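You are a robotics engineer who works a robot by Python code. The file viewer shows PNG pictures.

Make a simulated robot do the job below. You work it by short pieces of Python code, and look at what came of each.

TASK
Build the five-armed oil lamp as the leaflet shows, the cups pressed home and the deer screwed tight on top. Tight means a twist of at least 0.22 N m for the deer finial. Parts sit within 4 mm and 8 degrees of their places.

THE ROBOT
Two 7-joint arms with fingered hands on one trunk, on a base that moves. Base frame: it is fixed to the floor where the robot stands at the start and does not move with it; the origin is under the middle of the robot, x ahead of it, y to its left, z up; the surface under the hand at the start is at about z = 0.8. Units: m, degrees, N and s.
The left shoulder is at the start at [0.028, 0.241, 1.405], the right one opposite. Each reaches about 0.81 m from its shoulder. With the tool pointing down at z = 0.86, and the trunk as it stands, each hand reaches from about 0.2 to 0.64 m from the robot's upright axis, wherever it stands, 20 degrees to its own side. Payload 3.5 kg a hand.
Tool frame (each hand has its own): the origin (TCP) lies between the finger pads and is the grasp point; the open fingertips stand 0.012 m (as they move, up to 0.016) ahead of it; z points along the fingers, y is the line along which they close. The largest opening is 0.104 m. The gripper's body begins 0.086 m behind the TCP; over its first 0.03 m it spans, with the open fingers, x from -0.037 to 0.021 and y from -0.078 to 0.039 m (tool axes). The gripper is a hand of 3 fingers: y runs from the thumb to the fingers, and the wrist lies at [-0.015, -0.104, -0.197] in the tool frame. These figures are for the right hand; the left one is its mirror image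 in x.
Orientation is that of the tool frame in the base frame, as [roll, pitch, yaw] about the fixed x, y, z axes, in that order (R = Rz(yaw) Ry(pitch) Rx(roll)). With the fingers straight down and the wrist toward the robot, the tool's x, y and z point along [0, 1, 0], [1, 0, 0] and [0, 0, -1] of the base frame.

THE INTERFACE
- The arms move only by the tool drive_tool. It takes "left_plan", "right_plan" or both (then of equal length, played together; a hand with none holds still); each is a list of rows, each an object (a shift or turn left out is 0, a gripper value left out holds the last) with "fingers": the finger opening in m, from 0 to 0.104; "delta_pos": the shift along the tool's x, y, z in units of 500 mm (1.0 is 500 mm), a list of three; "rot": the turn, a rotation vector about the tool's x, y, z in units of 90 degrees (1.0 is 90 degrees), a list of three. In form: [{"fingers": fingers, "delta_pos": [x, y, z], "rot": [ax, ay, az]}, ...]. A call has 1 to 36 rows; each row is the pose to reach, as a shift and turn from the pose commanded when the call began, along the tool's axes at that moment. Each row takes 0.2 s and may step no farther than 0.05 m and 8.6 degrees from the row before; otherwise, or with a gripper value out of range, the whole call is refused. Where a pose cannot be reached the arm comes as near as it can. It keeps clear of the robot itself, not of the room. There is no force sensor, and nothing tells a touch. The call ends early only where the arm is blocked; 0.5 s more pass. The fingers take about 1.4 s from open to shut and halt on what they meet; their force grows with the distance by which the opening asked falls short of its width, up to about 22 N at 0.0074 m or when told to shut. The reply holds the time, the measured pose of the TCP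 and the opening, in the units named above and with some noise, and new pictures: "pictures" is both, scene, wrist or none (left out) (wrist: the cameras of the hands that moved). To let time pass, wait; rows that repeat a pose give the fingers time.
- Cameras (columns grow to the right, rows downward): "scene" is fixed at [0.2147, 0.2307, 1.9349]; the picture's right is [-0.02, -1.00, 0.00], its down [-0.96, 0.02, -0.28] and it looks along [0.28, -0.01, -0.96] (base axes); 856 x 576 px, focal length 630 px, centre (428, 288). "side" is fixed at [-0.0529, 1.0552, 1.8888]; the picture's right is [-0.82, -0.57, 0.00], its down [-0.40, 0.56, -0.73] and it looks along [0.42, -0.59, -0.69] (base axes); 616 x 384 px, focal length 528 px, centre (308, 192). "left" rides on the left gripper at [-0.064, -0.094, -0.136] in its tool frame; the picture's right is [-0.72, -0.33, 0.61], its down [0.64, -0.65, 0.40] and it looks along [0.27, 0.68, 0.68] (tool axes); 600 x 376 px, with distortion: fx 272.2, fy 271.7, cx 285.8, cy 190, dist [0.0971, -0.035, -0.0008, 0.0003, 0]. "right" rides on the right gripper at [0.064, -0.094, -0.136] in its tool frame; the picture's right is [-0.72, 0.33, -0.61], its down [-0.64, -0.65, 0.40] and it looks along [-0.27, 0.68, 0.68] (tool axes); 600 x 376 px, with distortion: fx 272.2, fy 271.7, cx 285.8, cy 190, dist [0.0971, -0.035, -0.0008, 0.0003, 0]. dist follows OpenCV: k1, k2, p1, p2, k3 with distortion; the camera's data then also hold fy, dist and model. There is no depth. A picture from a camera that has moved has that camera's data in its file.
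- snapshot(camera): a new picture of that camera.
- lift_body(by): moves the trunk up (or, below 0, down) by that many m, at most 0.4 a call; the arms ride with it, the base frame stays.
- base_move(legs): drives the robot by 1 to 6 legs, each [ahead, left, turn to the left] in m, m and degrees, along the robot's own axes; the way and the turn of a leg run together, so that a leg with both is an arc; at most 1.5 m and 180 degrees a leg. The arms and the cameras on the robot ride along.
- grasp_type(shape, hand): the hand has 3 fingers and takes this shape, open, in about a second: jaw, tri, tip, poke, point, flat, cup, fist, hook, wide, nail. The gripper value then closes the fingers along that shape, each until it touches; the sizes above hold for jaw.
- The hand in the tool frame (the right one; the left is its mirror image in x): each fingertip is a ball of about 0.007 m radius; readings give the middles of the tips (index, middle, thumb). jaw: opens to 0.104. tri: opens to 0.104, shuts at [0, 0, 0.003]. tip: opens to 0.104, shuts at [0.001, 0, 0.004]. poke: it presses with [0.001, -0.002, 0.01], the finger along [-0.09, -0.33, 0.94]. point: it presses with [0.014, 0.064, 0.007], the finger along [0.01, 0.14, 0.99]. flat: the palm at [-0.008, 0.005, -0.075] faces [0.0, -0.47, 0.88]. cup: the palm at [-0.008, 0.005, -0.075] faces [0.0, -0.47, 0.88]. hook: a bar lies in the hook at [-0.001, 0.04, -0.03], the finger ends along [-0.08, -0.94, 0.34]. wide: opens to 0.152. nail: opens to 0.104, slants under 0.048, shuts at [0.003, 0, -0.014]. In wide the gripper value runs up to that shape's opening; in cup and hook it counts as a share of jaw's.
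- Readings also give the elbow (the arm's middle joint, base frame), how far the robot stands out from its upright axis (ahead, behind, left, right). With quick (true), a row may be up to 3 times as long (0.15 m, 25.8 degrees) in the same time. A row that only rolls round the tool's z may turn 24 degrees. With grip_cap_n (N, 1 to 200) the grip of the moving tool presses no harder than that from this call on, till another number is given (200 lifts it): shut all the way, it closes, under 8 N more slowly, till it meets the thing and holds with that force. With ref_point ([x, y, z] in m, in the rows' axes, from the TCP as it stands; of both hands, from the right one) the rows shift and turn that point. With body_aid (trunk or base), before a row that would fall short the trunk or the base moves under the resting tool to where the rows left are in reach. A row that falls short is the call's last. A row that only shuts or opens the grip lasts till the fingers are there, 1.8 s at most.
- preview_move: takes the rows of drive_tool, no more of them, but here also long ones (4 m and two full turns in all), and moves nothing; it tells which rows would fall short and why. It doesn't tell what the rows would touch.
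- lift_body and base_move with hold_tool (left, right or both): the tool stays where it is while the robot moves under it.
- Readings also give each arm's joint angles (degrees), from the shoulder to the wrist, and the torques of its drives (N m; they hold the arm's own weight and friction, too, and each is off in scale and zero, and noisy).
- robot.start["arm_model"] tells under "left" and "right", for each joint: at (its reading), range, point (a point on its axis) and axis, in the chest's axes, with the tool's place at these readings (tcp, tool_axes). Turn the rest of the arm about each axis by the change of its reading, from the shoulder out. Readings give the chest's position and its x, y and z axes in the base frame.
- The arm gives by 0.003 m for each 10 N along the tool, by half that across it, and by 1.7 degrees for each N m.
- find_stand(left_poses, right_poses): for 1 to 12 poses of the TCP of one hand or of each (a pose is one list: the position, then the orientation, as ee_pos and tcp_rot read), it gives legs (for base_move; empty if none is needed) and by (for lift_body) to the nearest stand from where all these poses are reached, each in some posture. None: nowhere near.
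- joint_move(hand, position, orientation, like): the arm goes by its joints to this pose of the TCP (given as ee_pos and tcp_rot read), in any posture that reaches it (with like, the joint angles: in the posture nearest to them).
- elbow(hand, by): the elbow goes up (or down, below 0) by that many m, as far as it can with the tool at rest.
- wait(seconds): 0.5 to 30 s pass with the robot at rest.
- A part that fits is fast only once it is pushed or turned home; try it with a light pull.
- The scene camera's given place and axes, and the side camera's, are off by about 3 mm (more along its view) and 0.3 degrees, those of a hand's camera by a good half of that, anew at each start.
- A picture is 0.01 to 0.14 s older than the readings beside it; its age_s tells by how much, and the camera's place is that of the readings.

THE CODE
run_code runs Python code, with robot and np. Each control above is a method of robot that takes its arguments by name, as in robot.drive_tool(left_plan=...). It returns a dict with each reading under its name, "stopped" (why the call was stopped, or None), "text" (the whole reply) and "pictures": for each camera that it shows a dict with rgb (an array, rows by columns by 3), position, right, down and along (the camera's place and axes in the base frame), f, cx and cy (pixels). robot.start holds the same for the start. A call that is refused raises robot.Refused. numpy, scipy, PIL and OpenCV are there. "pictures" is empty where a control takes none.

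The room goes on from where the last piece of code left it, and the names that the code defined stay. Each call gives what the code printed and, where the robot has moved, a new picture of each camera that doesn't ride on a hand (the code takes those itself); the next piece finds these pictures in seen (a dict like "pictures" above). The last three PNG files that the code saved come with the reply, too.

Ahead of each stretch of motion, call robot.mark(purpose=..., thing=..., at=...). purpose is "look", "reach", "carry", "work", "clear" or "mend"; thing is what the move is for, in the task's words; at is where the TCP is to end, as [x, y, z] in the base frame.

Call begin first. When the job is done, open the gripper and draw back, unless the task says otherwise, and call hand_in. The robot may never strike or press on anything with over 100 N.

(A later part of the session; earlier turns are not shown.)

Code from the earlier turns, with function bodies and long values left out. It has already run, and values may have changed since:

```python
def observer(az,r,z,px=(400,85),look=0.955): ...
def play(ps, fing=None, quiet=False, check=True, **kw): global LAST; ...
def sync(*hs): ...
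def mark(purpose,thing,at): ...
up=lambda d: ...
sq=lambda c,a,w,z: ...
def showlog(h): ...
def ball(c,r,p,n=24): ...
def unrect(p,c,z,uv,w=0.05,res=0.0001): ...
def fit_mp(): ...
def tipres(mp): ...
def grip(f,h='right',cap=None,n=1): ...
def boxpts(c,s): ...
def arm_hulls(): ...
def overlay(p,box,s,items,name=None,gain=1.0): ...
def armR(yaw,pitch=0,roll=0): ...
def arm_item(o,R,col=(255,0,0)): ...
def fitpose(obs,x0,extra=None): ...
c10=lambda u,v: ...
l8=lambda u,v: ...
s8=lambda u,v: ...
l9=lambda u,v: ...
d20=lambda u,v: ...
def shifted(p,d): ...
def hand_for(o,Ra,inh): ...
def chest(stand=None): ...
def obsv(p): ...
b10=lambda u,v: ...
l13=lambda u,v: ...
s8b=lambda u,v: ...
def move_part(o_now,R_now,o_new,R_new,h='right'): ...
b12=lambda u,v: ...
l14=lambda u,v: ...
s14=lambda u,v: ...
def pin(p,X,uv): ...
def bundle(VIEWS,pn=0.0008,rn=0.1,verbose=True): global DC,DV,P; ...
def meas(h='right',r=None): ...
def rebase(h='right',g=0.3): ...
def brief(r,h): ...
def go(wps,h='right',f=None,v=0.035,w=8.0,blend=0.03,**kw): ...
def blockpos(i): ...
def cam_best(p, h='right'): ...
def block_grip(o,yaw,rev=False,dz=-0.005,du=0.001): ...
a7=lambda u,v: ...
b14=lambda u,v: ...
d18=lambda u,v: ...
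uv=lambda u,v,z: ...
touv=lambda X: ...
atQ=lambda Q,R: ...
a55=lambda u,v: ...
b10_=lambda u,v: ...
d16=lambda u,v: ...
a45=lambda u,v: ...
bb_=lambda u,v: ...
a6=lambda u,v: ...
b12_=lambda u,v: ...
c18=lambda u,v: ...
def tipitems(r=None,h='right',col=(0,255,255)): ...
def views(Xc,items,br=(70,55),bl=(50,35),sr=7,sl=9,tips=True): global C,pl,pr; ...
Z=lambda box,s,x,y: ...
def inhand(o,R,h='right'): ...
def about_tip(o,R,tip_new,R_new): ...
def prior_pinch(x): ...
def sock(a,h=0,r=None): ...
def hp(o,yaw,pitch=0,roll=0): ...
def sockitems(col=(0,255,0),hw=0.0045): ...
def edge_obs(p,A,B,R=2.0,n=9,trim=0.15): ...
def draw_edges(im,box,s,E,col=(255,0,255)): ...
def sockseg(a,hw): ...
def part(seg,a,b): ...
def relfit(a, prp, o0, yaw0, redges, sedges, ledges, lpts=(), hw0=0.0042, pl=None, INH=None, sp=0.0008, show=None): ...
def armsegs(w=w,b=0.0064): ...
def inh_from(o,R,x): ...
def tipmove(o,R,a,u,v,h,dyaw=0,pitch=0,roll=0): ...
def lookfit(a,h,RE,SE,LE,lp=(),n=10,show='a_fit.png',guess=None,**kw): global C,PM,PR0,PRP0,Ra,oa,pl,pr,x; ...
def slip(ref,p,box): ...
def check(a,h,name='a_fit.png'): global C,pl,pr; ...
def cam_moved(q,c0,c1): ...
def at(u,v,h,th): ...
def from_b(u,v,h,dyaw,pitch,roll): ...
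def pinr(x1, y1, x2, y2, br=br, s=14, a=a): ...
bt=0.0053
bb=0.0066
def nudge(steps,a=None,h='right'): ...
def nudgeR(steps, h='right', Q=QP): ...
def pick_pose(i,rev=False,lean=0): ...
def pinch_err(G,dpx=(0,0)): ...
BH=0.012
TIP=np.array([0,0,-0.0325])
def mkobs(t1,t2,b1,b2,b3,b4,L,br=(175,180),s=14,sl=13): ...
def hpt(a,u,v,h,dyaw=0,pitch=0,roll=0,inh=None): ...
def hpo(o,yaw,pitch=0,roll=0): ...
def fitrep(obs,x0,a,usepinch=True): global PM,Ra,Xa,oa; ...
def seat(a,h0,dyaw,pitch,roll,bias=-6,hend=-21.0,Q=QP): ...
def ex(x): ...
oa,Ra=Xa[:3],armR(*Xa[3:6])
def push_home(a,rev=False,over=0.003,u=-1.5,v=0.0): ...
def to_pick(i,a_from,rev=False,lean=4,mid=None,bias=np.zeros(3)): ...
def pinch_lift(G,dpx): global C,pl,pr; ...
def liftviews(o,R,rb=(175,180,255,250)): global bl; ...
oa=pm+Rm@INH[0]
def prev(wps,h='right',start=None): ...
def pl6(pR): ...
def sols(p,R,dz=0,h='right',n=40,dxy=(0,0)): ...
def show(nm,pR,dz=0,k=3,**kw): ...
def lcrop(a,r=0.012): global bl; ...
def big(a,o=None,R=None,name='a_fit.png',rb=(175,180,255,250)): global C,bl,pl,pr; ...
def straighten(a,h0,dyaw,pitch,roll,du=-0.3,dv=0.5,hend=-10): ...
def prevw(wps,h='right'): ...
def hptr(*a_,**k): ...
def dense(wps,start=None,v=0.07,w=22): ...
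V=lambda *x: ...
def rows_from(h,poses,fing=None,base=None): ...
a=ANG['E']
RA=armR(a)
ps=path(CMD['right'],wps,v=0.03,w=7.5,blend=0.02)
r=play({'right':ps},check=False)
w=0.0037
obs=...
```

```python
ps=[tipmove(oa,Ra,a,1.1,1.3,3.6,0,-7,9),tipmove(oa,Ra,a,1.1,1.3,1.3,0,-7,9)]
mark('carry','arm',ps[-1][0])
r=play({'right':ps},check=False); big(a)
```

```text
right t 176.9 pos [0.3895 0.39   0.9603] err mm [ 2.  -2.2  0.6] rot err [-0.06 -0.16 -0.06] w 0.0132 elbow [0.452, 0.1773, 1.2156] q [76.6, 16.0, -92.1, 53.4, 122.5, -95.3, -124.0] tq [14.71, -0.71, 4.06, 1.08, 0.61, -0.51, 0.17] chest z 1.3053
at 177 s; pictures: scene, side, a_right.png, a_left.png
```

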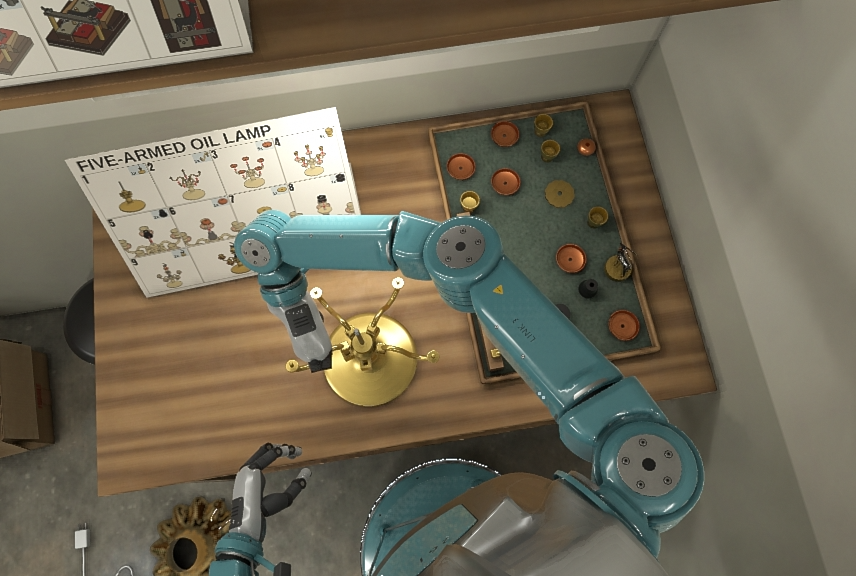

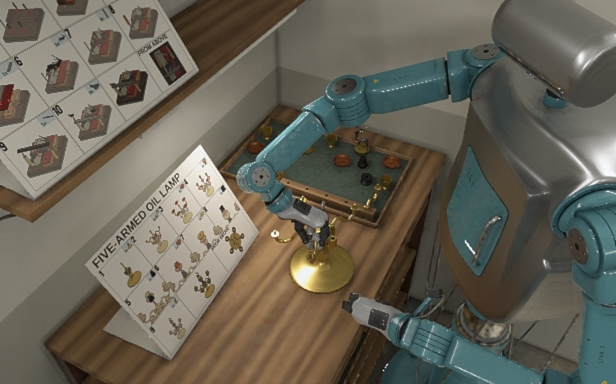

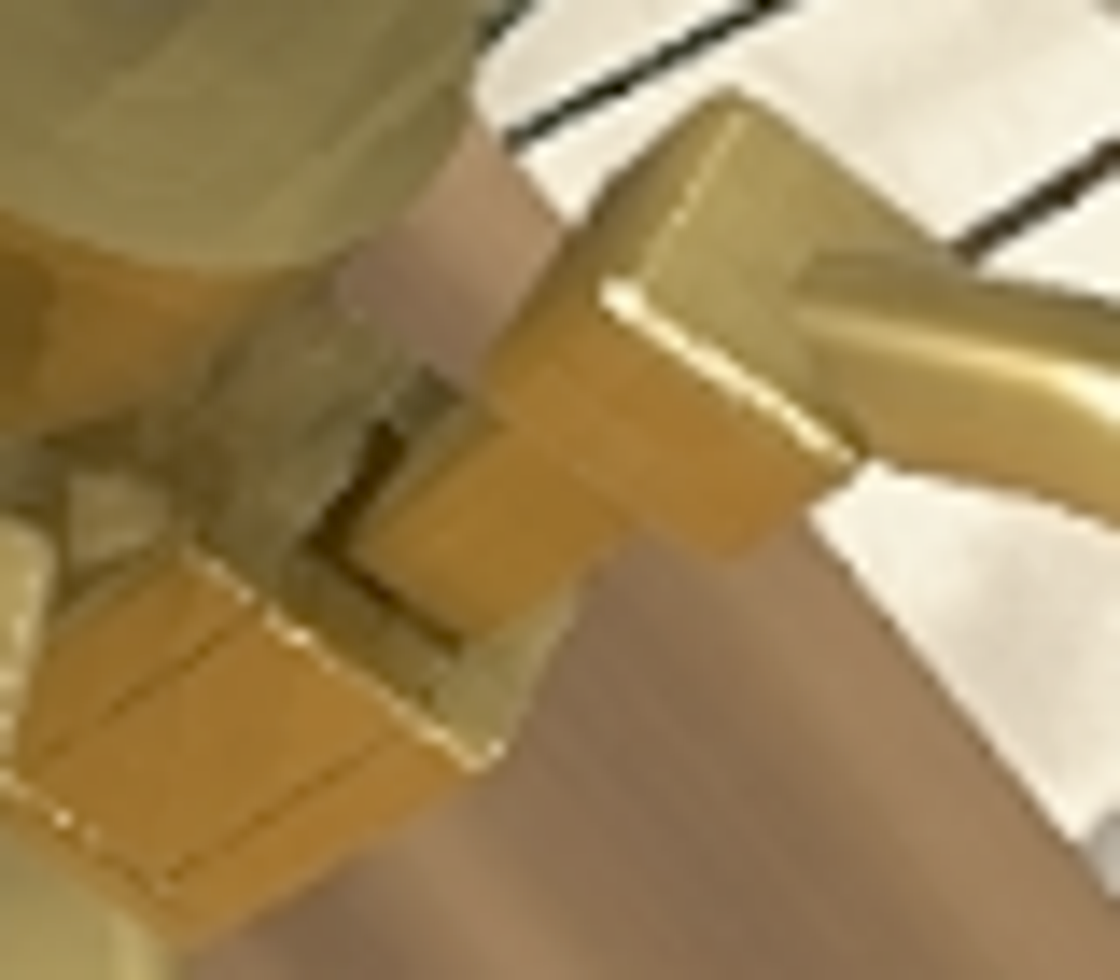

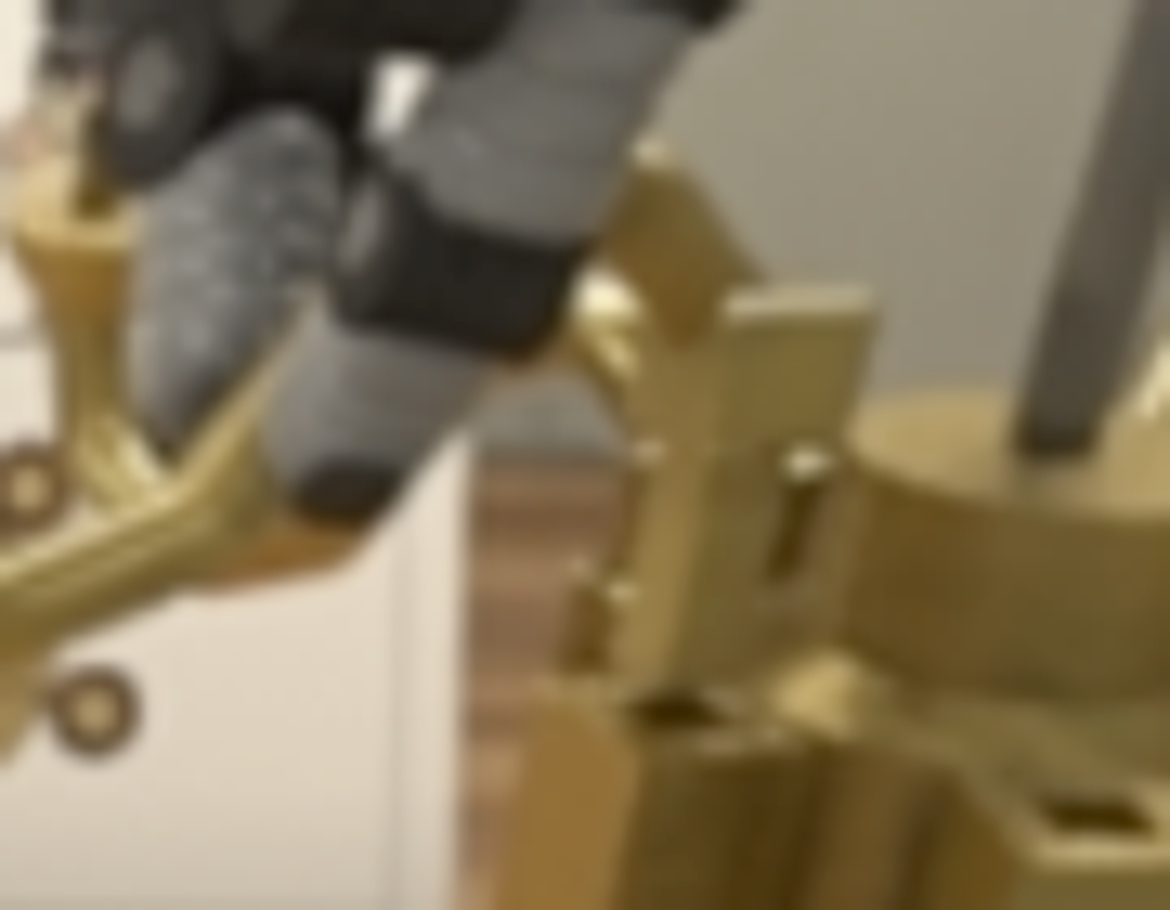

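```python
prp=pinr(297,547,448,655,br=(175,180),a=a)
obs=mkobs((354,552),(485,645),(605,288),(730,97),(845,450),(725,558),[((w,w,TIP[2]),(662,695),.8),((w,-w,TIP[2]),(603,680),.8),((bt,bt+.0004,-.0003),(730,305),.6),((-bt,bt+.0004,-.0003),(868,302),.6)])
fitrep(obs,np.r_[sock(a,0.034),a,-7,9],a)
for c in [(-w,-w),(w,-w),(w,w),(-w,w)]: print(c,(RA.T@(oa+Ra@np.r_[c,TIP[2]]-sock(a))*1000).round(1))
```

```text
pin [ 1.3  1.1 -1.2]
[-0.7  0.2  0.6 -0.5  1.2  0.8  1.1 -0.8 -1.5 -0.5 -1.1  0.8 -1.3  0.7 -0.6  0.3  2.1 -1.1 -1.   0.2 -0.  -1.1 -0.4]
tip [ 1.23 -0.19  2.28] dyaw,pitch,roll [ 0.  -6.5  9. ]
pinch in arm [ 39.2  -1.5 -11.1]
(-0.0037, -0.0037) [-2.4 -3.8  1.3]
(0.0037, -0.0037) [ 5.  -3.8  2.1]
(0.0037, 0.0037) [4.8 3.5 3.3]
(-0.0037, 0.0037) [-2.5  3.5  2.4]
at 177 s; pictures: a_fit.png
```

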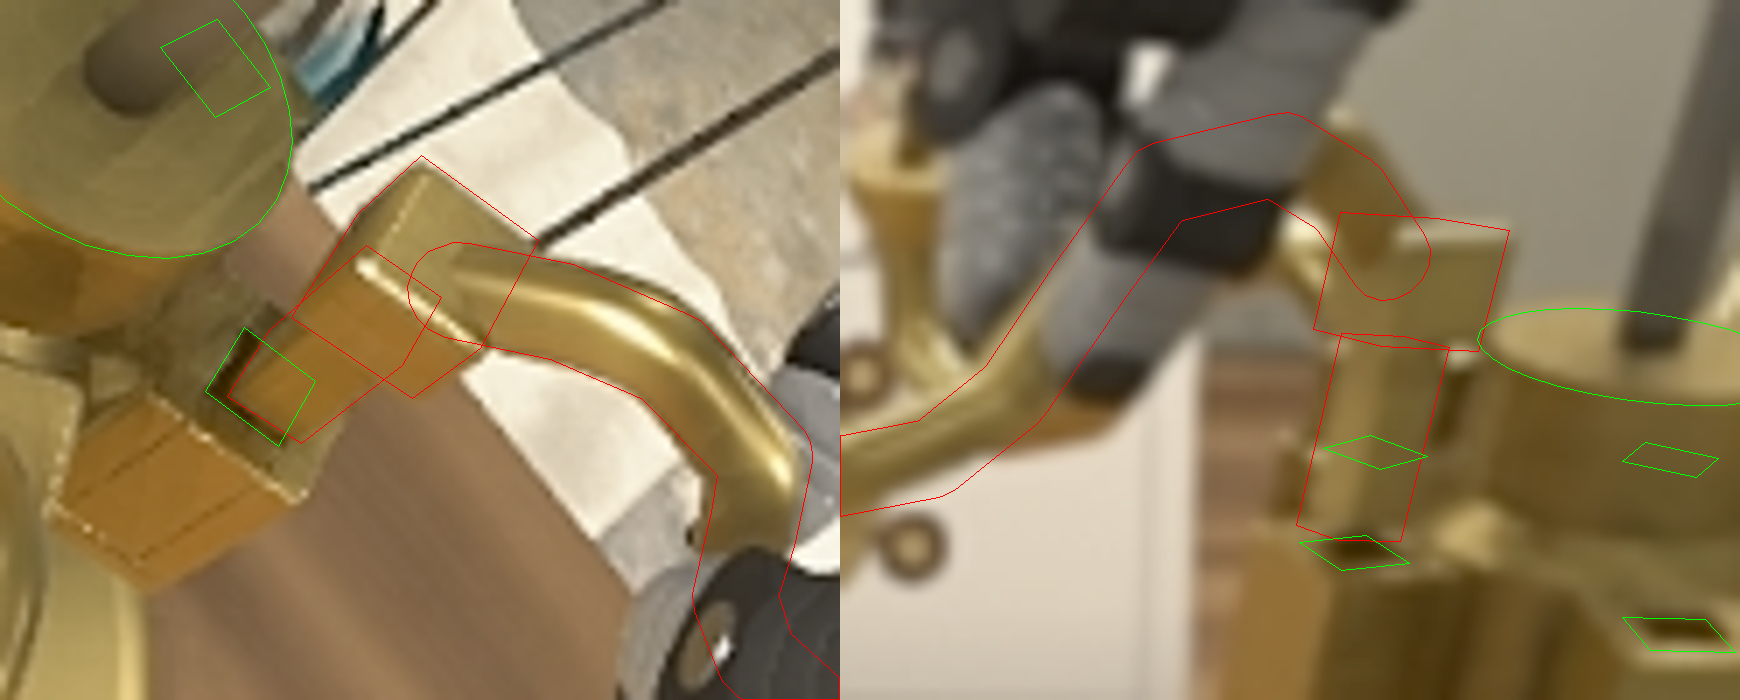

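```python
ps=[tipmove(oa,Ra,a,0.9,1.0,1.2,0,-6.5,9),tipmove(oa,Ra,a,0.7,0.9,-0.3,0,-6.5,9),tipmove(oa,Ra,a,0.2,0.0,-0.9,0,-6.5,9),tipmove(oa,Ra,a,-0.2,-0.7,-1.5,0,-6.5,9),tipmove(oa,Ra,a,-0.3,-0.7,-3.4,0,-6.5,9)]
mark('carry','arm',ps[-1][0])
r=play({'right':ps},check=False); big(a)
```

```text
right t 178.4 pos [0.391  0.3902 0.956 ] err mm [ 2.3 -0.8  2. ] rot err [ 0.04 -0.25 -0.02] w 0.0127 elbow [0.4502, 0.1775, 1.2145] q [76.1, 15.9, -92.1, 53.0, 122.1, -95.1, -124.7] tq [14.22, 1.36, 3.34, 0.94, 0.26, -0.87, 0.27] chest z 1.3053
at 178 s; pictures: scene, side, a_right.png, a_left.png
```

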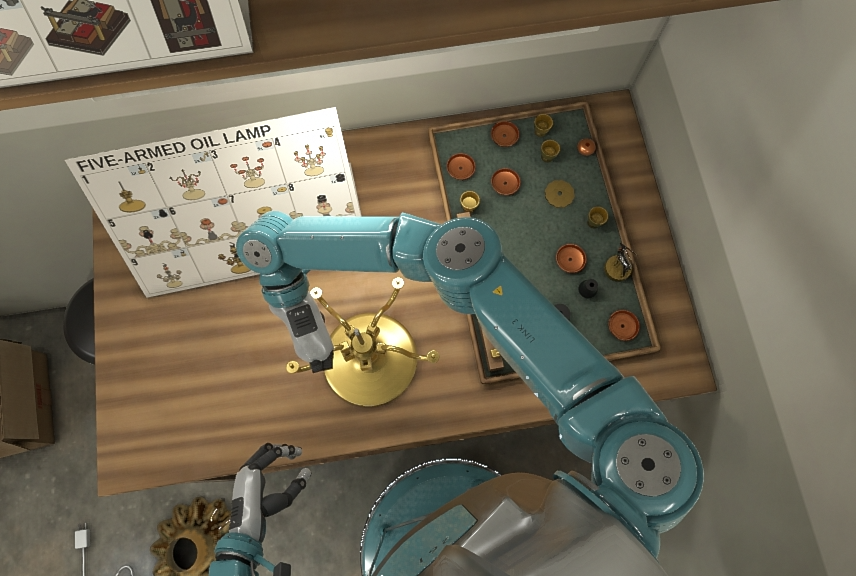

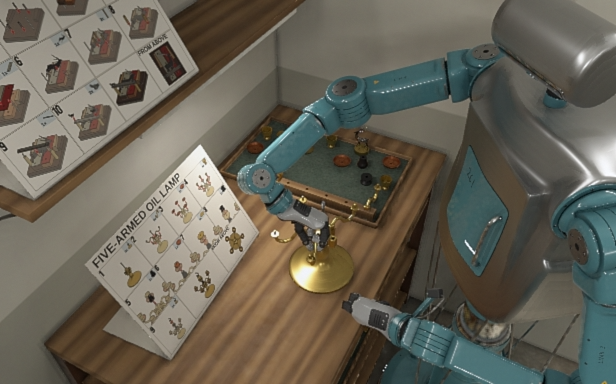

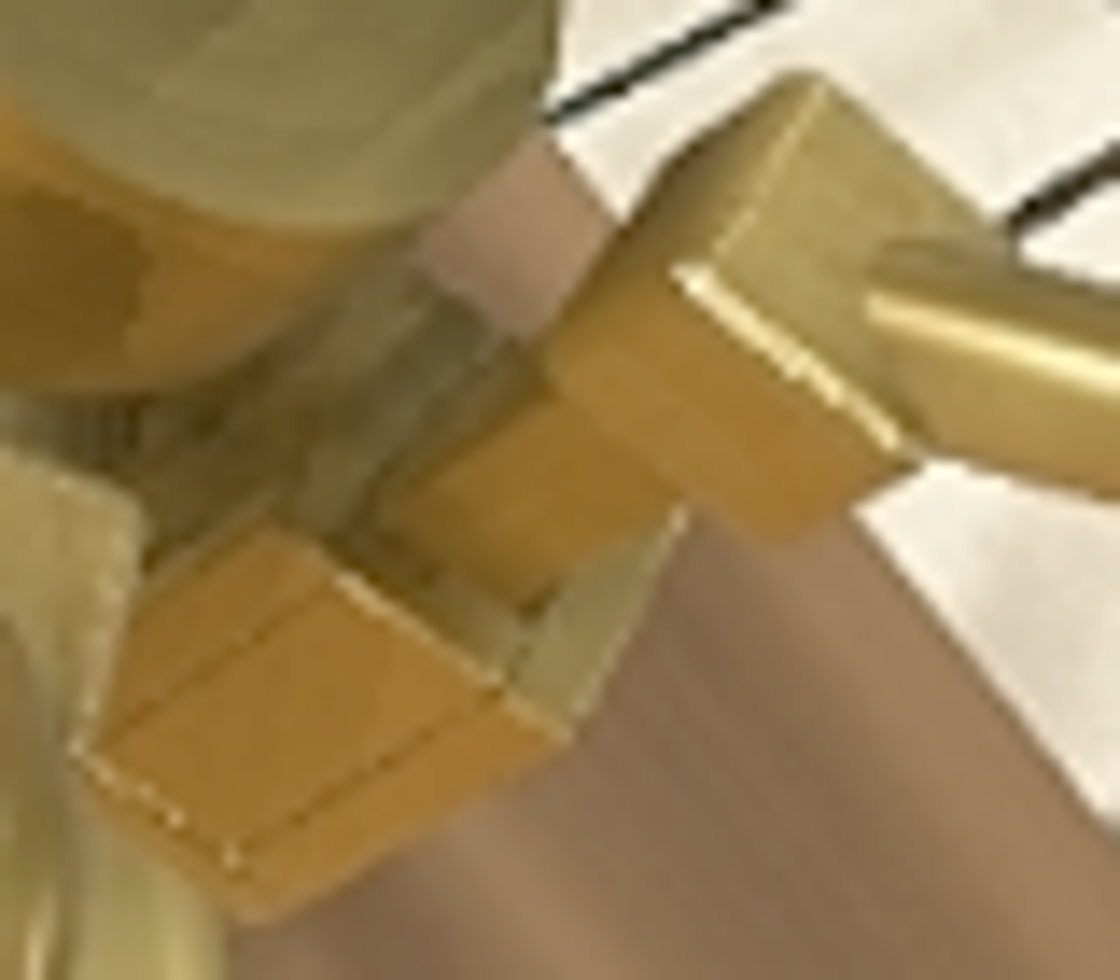

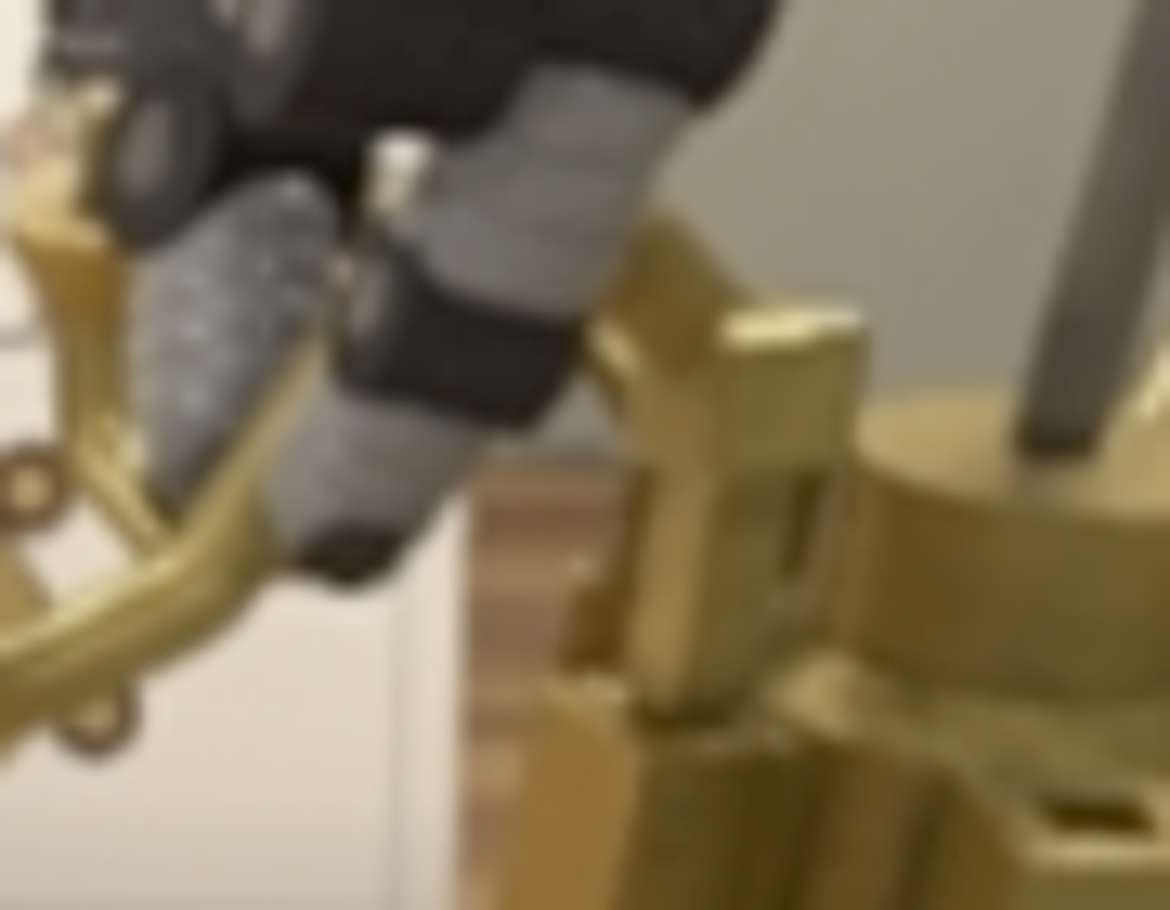

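```python
prp=pinr(380,518,532,620,br=(175,180),a=a)
obs=mkobs((408,502),(522,600),(680,275),(812,75),(908,452),(780,546),[((w,w,TIP[2]),(682,712),.8),((w,-w,TIP[2]),(632,690),.8),((bt,bt+.0004,-.0003),(722,335),.6),((-bt,bt+.0004,-.0003),(862,322),.6)])
fitrep(obs,np.r_[sock(a,0.034),a,-7,9],a)
for c in [(-w,-w),(w,-w),(w,w),(-w,w)]: print(c,(RA.T@(oa+Ra@np.r_[c,TIP[2]]-sock(a))*1000).round(1))
```

```text
pin [ 1.2  0.1 -1. ]
[-1.8 -0.1  1.4 -0.5  1.2  0.7  1.1  0.5 -1.4 -1.4 -1.4 -0.2 -1.9  1.1 -2.   1.7  1.3 -2.1 -1.6 -0.5 -0.7 -1.4 -0.5]
tip [-0.08  0.63  0.63] dyaw,pitch,roll [-0.8 -3.4 11. ]
pinch in arm [ 38.   -1.9 -11.3]
(-0.0037, -0.0037) [-3.8 -2.9 -0.3]
(0.0037, -0.0037) [ 3.6 -3.1  0.1]
(0.0037, 0.0037) [3.6 4.2 1.6]
(-0.0037, 0.0037) [-3.8  4.3  1.1]
at 178 s; pictures: a_fit.png
```

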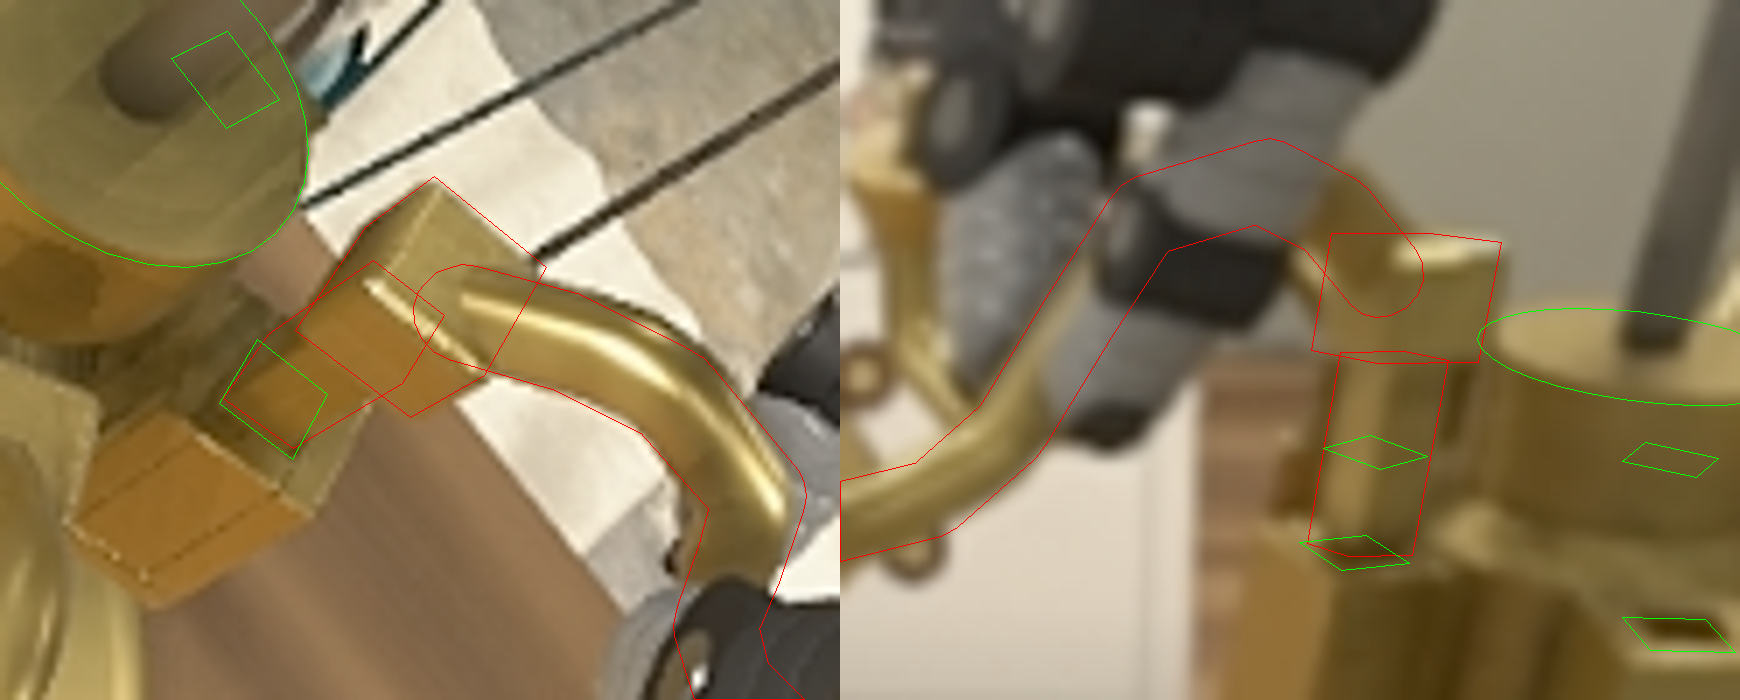

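```python
ps=nudge([(0,-0.6,1.5),(0,-1.0,2.6)])
mark('carry','arm',ps[-1][0])
r=play({'right':ps},check=False); big(a)
```

```text
right t 179.2 pos [0.3907 0.3895 0.9579] err mm [ 1.1 -1.9  1.3] rot err [ 0.   -0.22 -0.09] w 0.0118 elbow [0.4486, 0.1759, 1.214] q [76.2, 16.1, -91.9, 53.3, 122.1, -95.3, -124.4] tq [13.94, 0.89, 3.72, 1.28, 0.34, -0.68, 0.21] chest z 1.3053
at 179 s; pictures: scene, side, a_right.png, a_left.png
```

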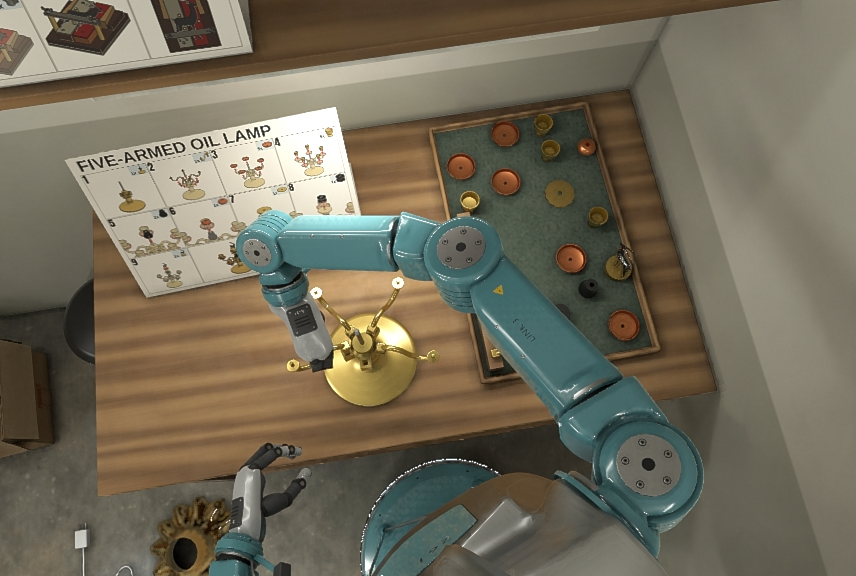

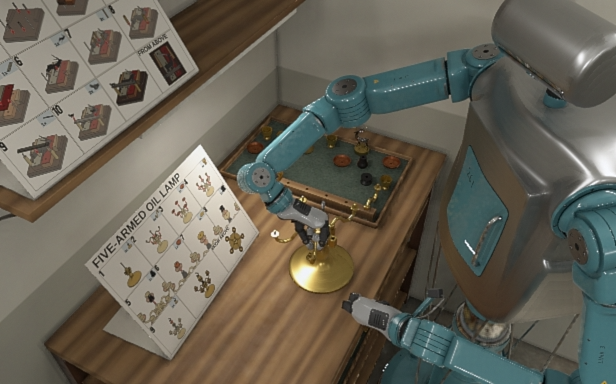

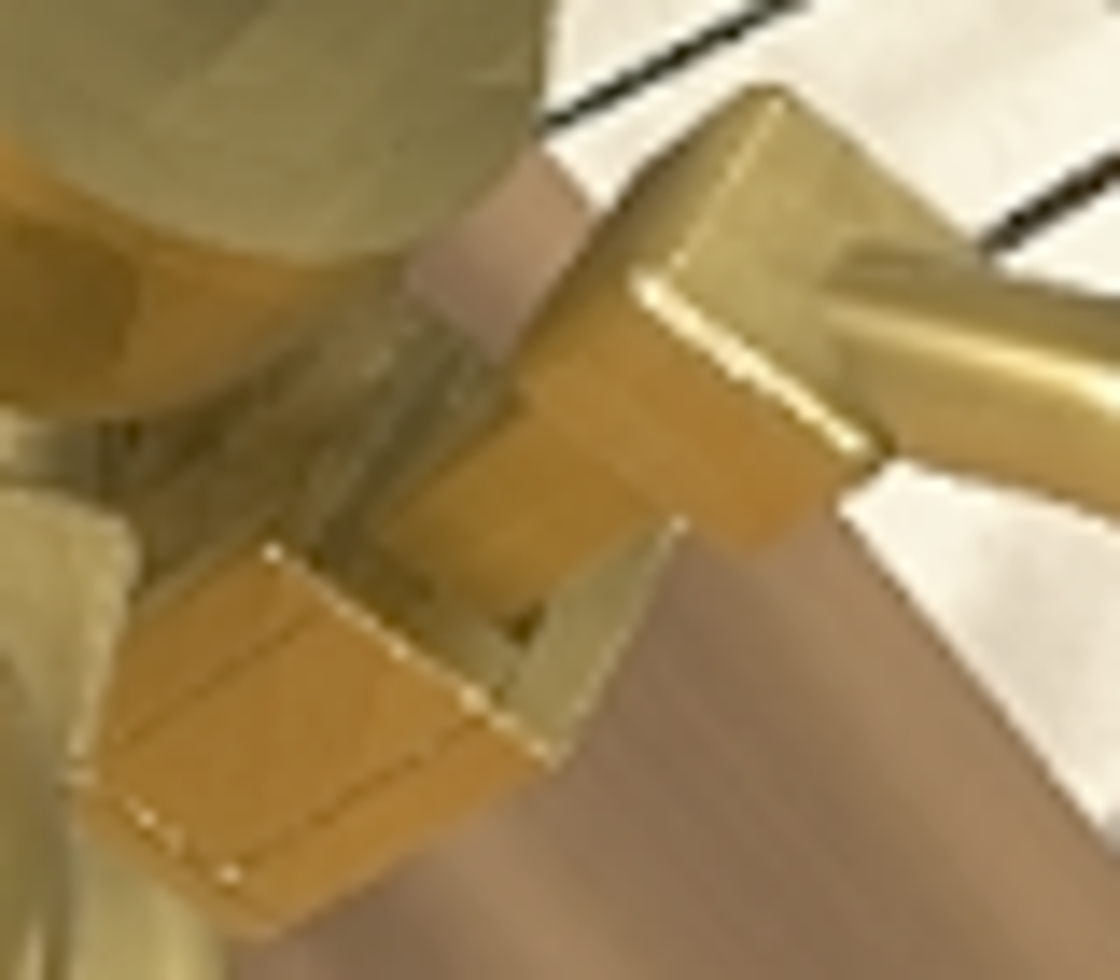

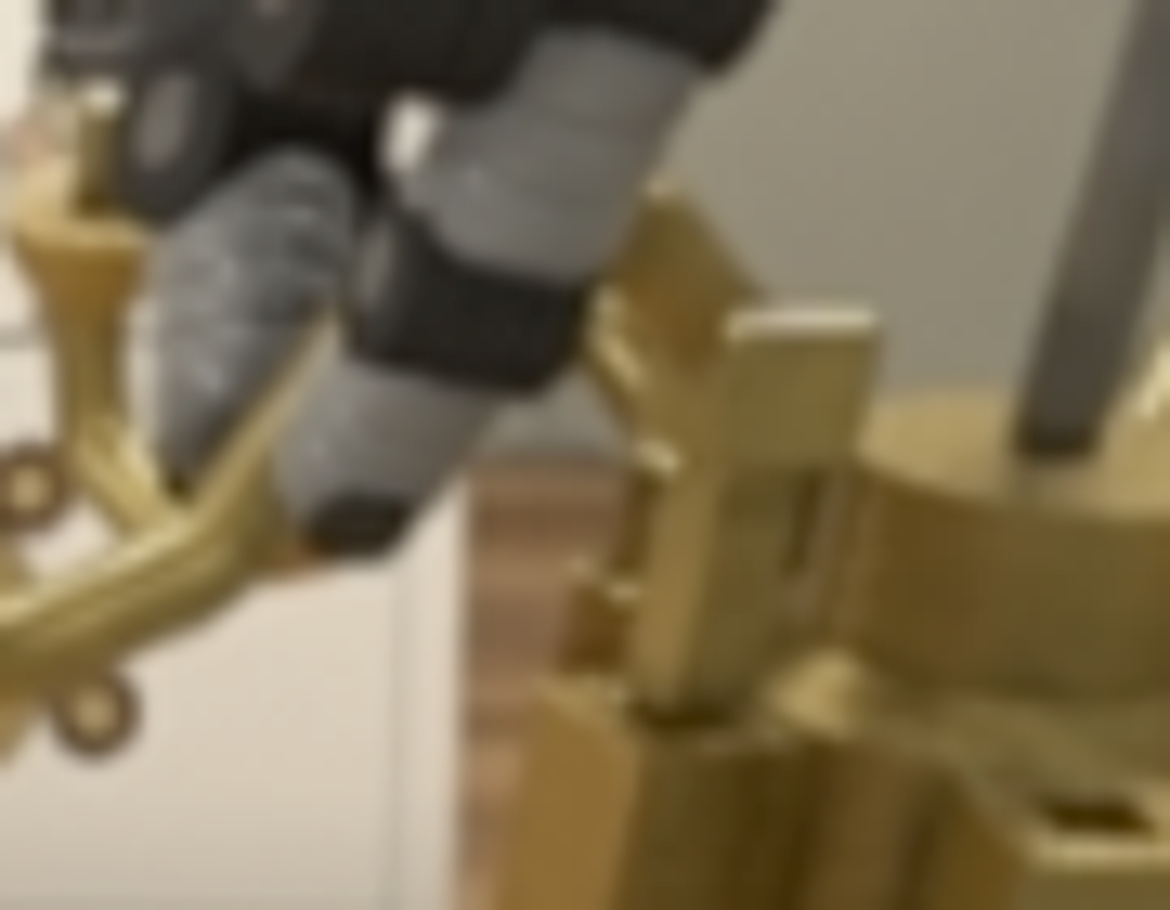

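```python
ps=nudge([(0.8,0,0.7),(1.4,-0.2,0.7)])
mark('carry','arm',ps[-1][0])
r=play({'right':ps},check=False); big(a)
```

```text
right t 179.7 pos [0.3913 0.3901 0.9577] err mm [ 2.1 -2.6  0.4] rot err [-0.05 -0.2  -0.01] w 0.0118 elbow [0.4487, 0.1757, 1.2152] q [76.3, 15.7, -91.8, 52.7, 122.0, -95.6, -124.5] tq [15.27, -0.81, 4.17, 0.98, 0.65, -0.51, 0.17] chest z 1.3053
at 180 s; pictures: scene, side, a_right.png, a_left.png
```

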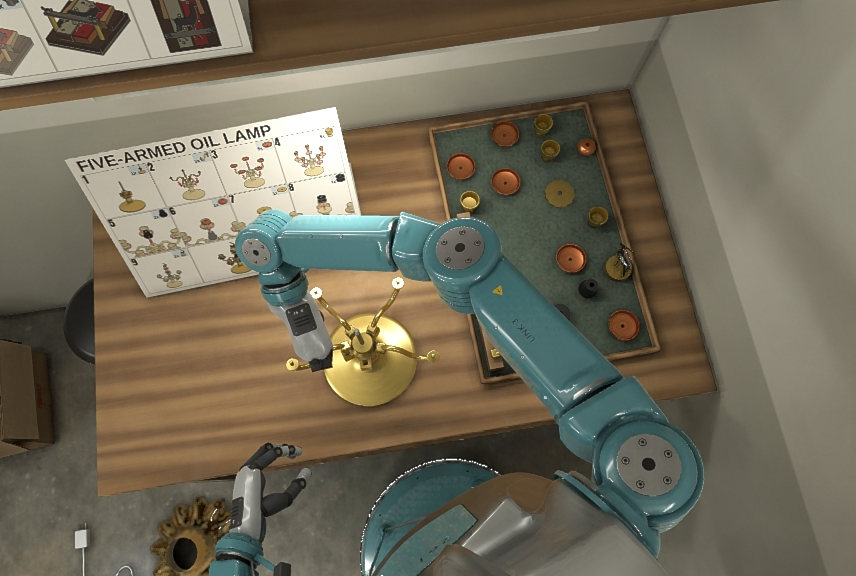

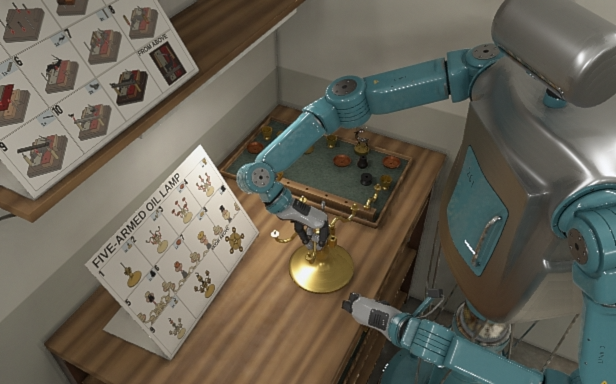

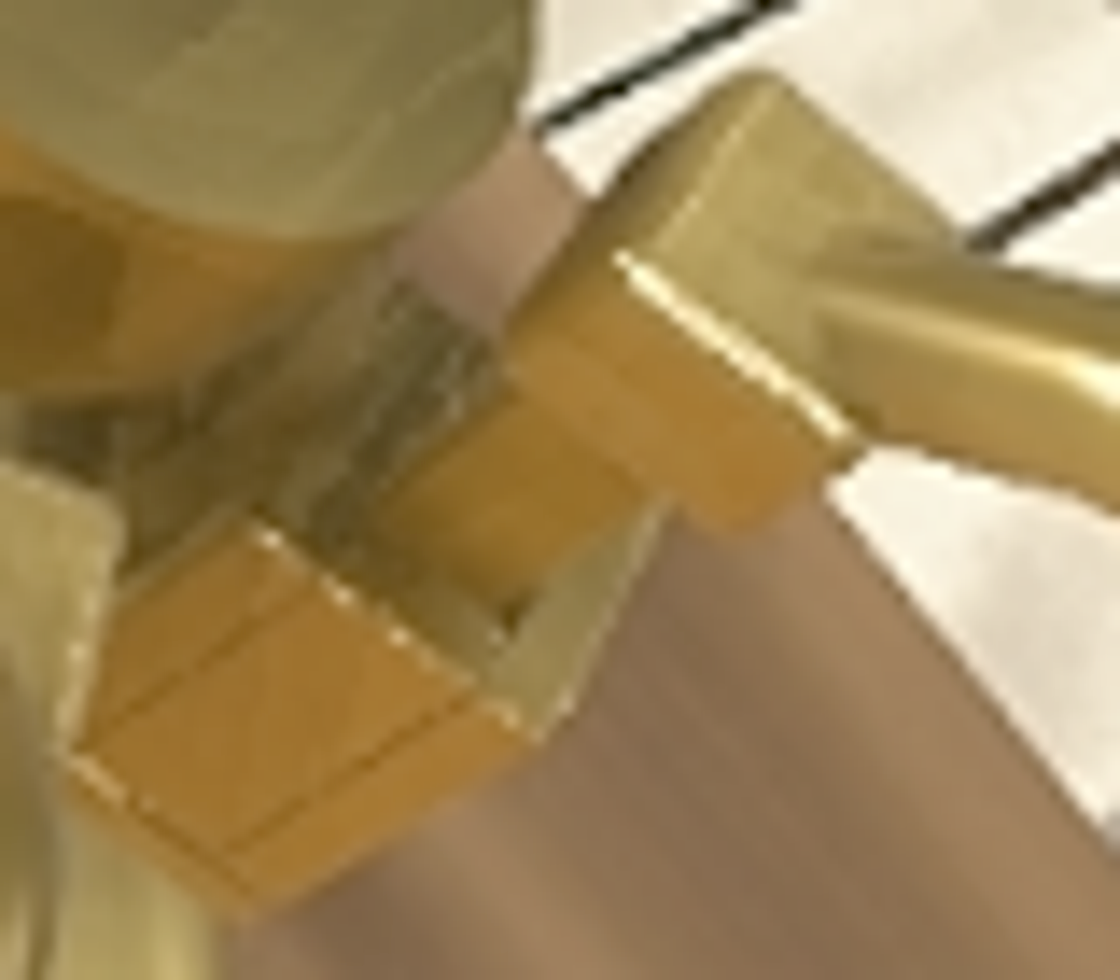

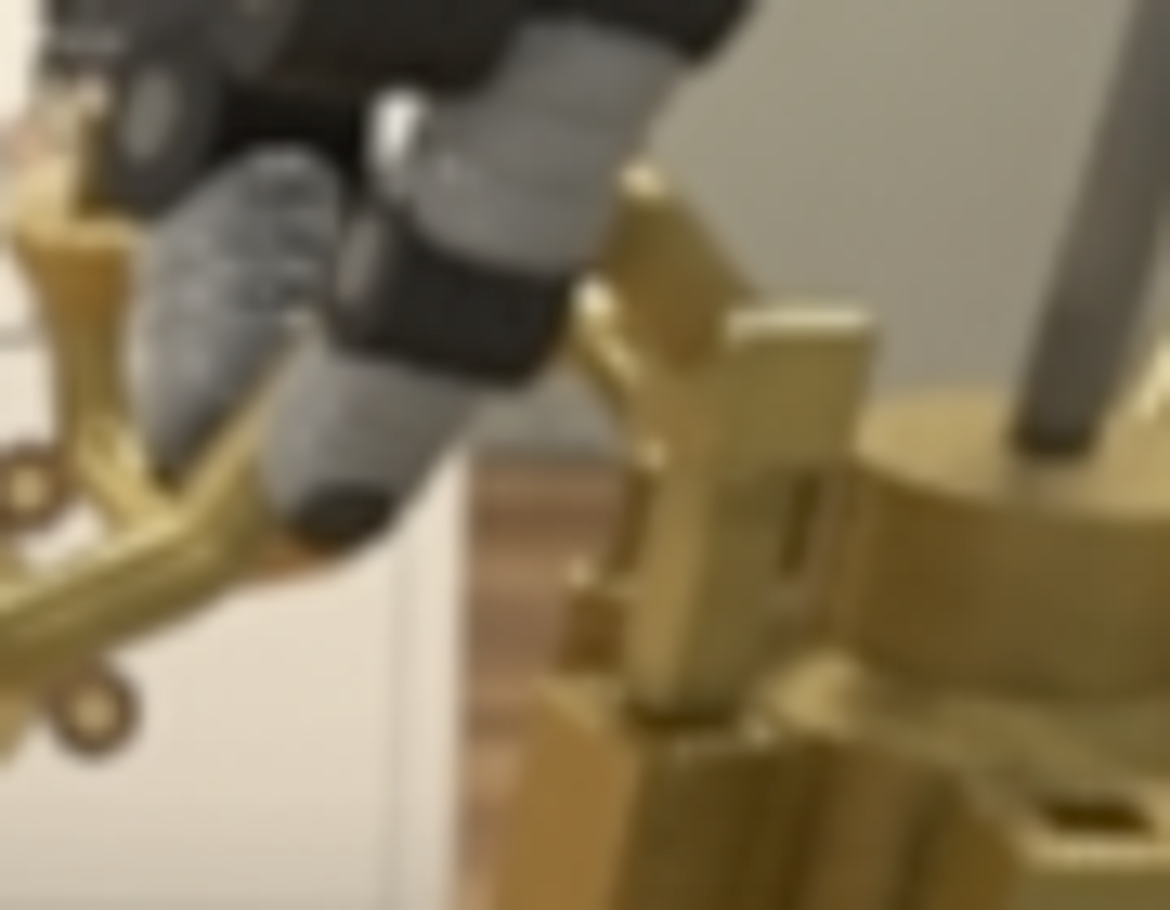

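```python
ps=nudge([(0.0,0.2,1.8)])
mark('mend','arm',ps[-1][0])
r=play({'right':ps},check=False); big(a)
```

```text
right t 180.2 pos [0.3912 0.3902 0.9603] err mm [ 2.2 -2.4  1.2] rot err [-0.07 -0.24 -0.02] w 0.0118 elbow [0.4487, 0.1757, 1.2152] q [76.4, 15.9, -91.7, 53.0, 122.1, -95.6, -124.3] tq [15.27, 0.16, 4.25, 1.42, 0.68, -0.52, 0.21] chest z 1.3053
at 180 s; pictures: scene, side, a_right.png, a_left.png
```

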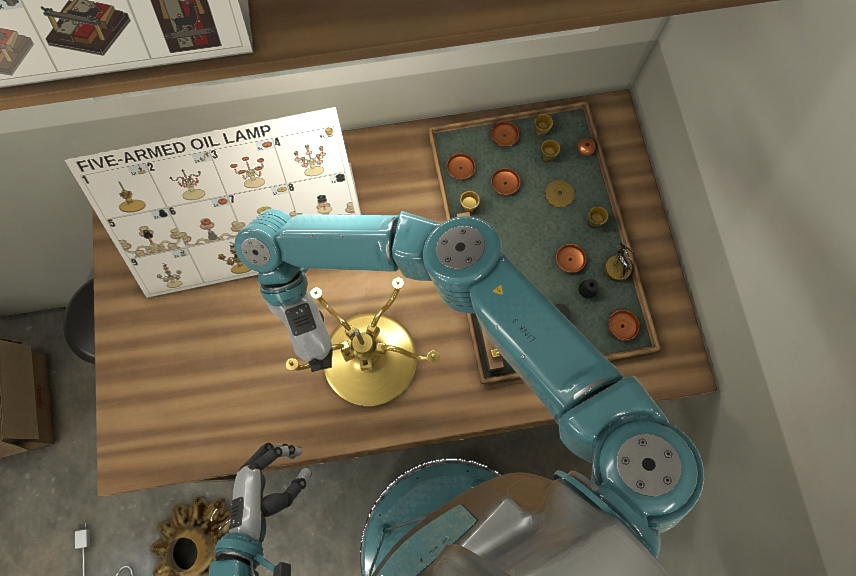

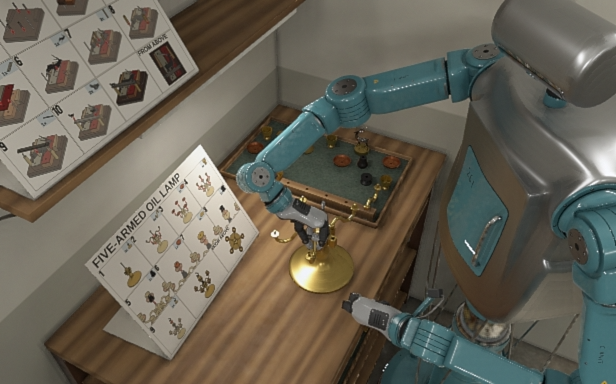

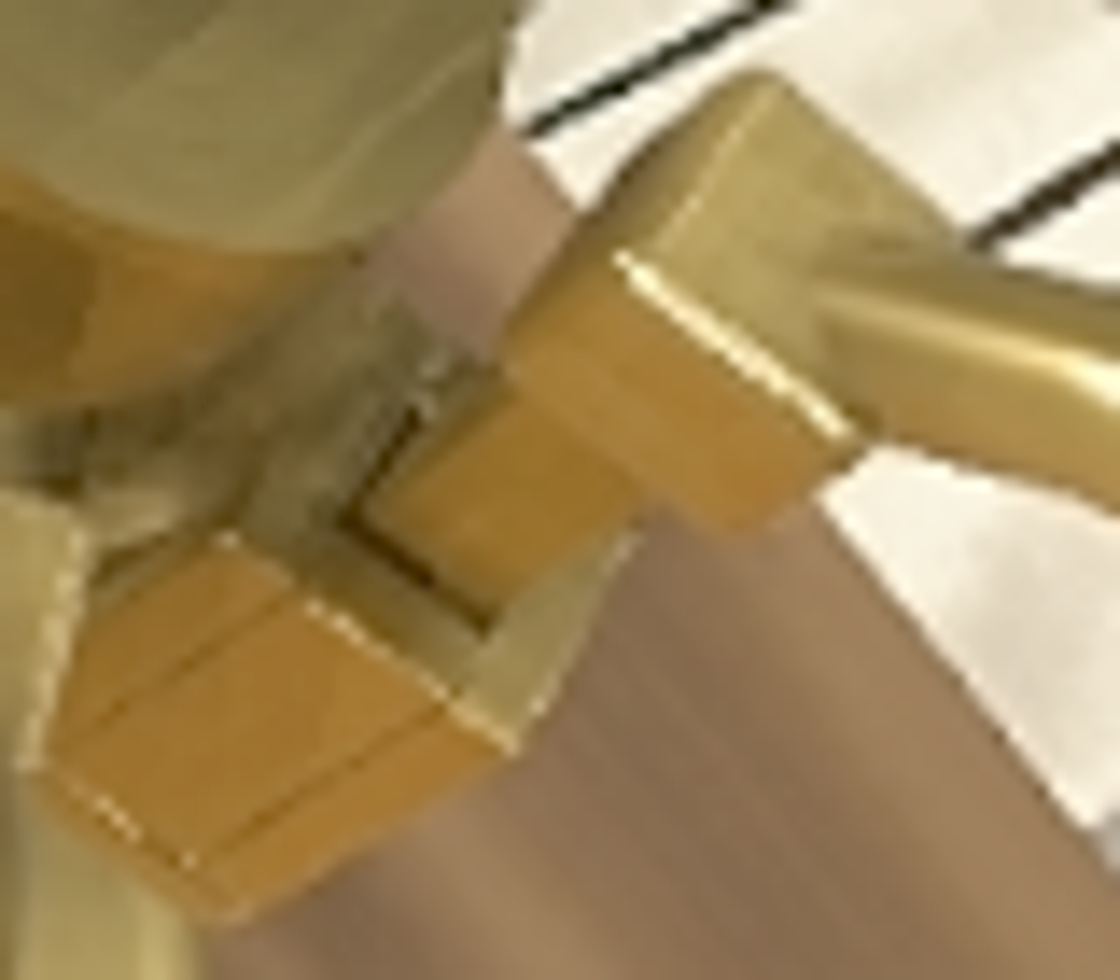

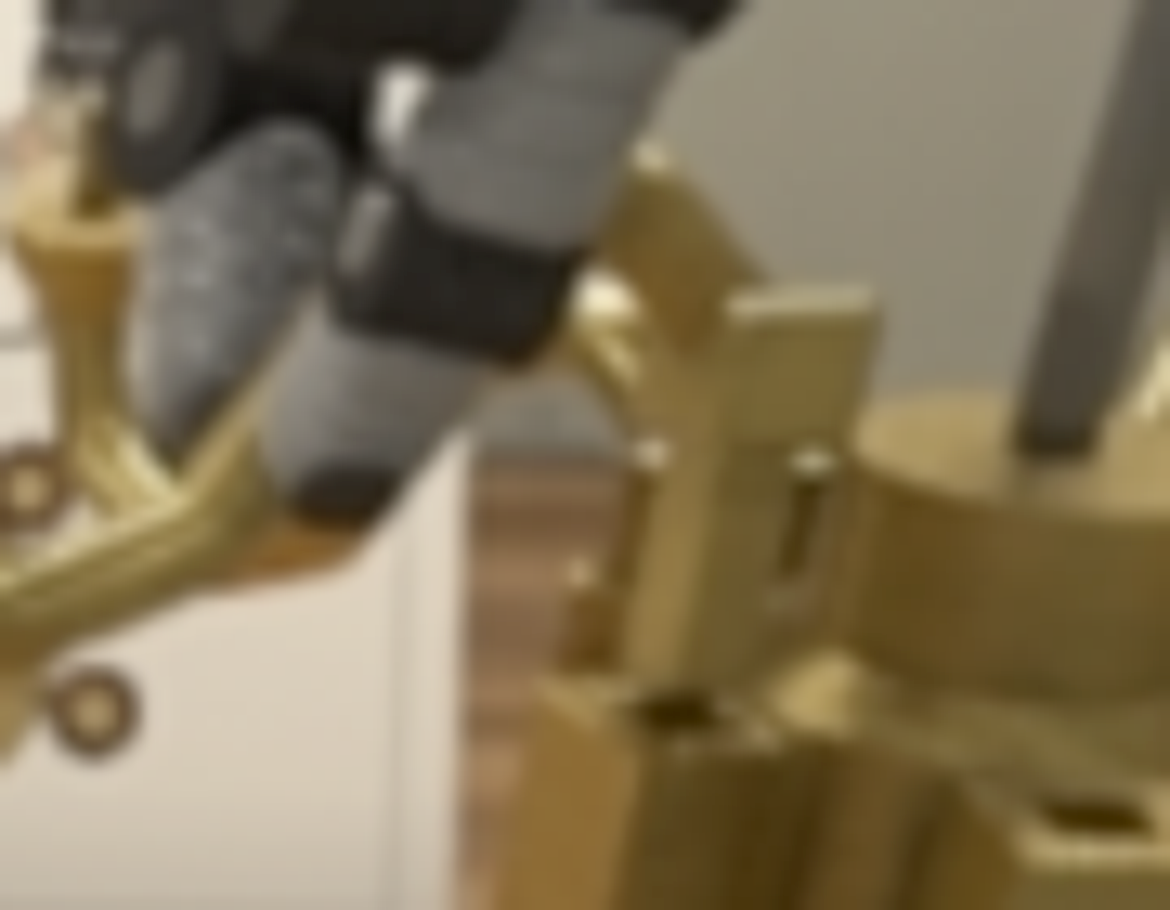

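```python
prp=pinr(335,521,487,636,br=(175,180),a=a)
obs=mkobs((370,512),(499,605),(620,258),(757,72),(852,438),(735,540),[((w,w,TIP[2]),(672,690),.8),((w,-w,TIP[2]),(618,672),.8),((bt,bt+.0004,-.0003),(732,305),.6),((-bt,bt+.0004,-.0003),(874,300),.6)])
fitrep(obs,np.r_[sock(a,0.034),a,-7,9],a)
for c in [(-w,-w),(w,-w),(w,w),(-w,w)]: print(c,(RA.T@(oa+Ra@np.r_[c,TIP[2]]-sock(a))*1000).round(1))
```

```text
pin [ 1.8  0.9 -1.5]
[-0.4 -0.1  0.4  0.1  1.3  1.3  0.9 -0.2 -1.3 -1.4 -1.4 -0.2 -1.2  0.9 -0.8  1.1  1.6 -1.6 -1.5 -0.3  0.  -1.1 -0.1]
tip [ 0.06 -0.19  2.33] dyaw,pitch,roll [-1.9 -5.4 10.6]
pinch in arm [ 39.4  -1.5 -10.6]
(-0.0037, -0.0037) [-3.7 -3.7  1.3]
(0.0037, -0.0037) [ 3.7 -3.9  2. ]
(0.0037, 0.0037) [3.8 3.3 3.4]
(-0.0037, 0.0037) [-3.6  3.6  2.7]
at 180 s; pictures: a_fit.png
```

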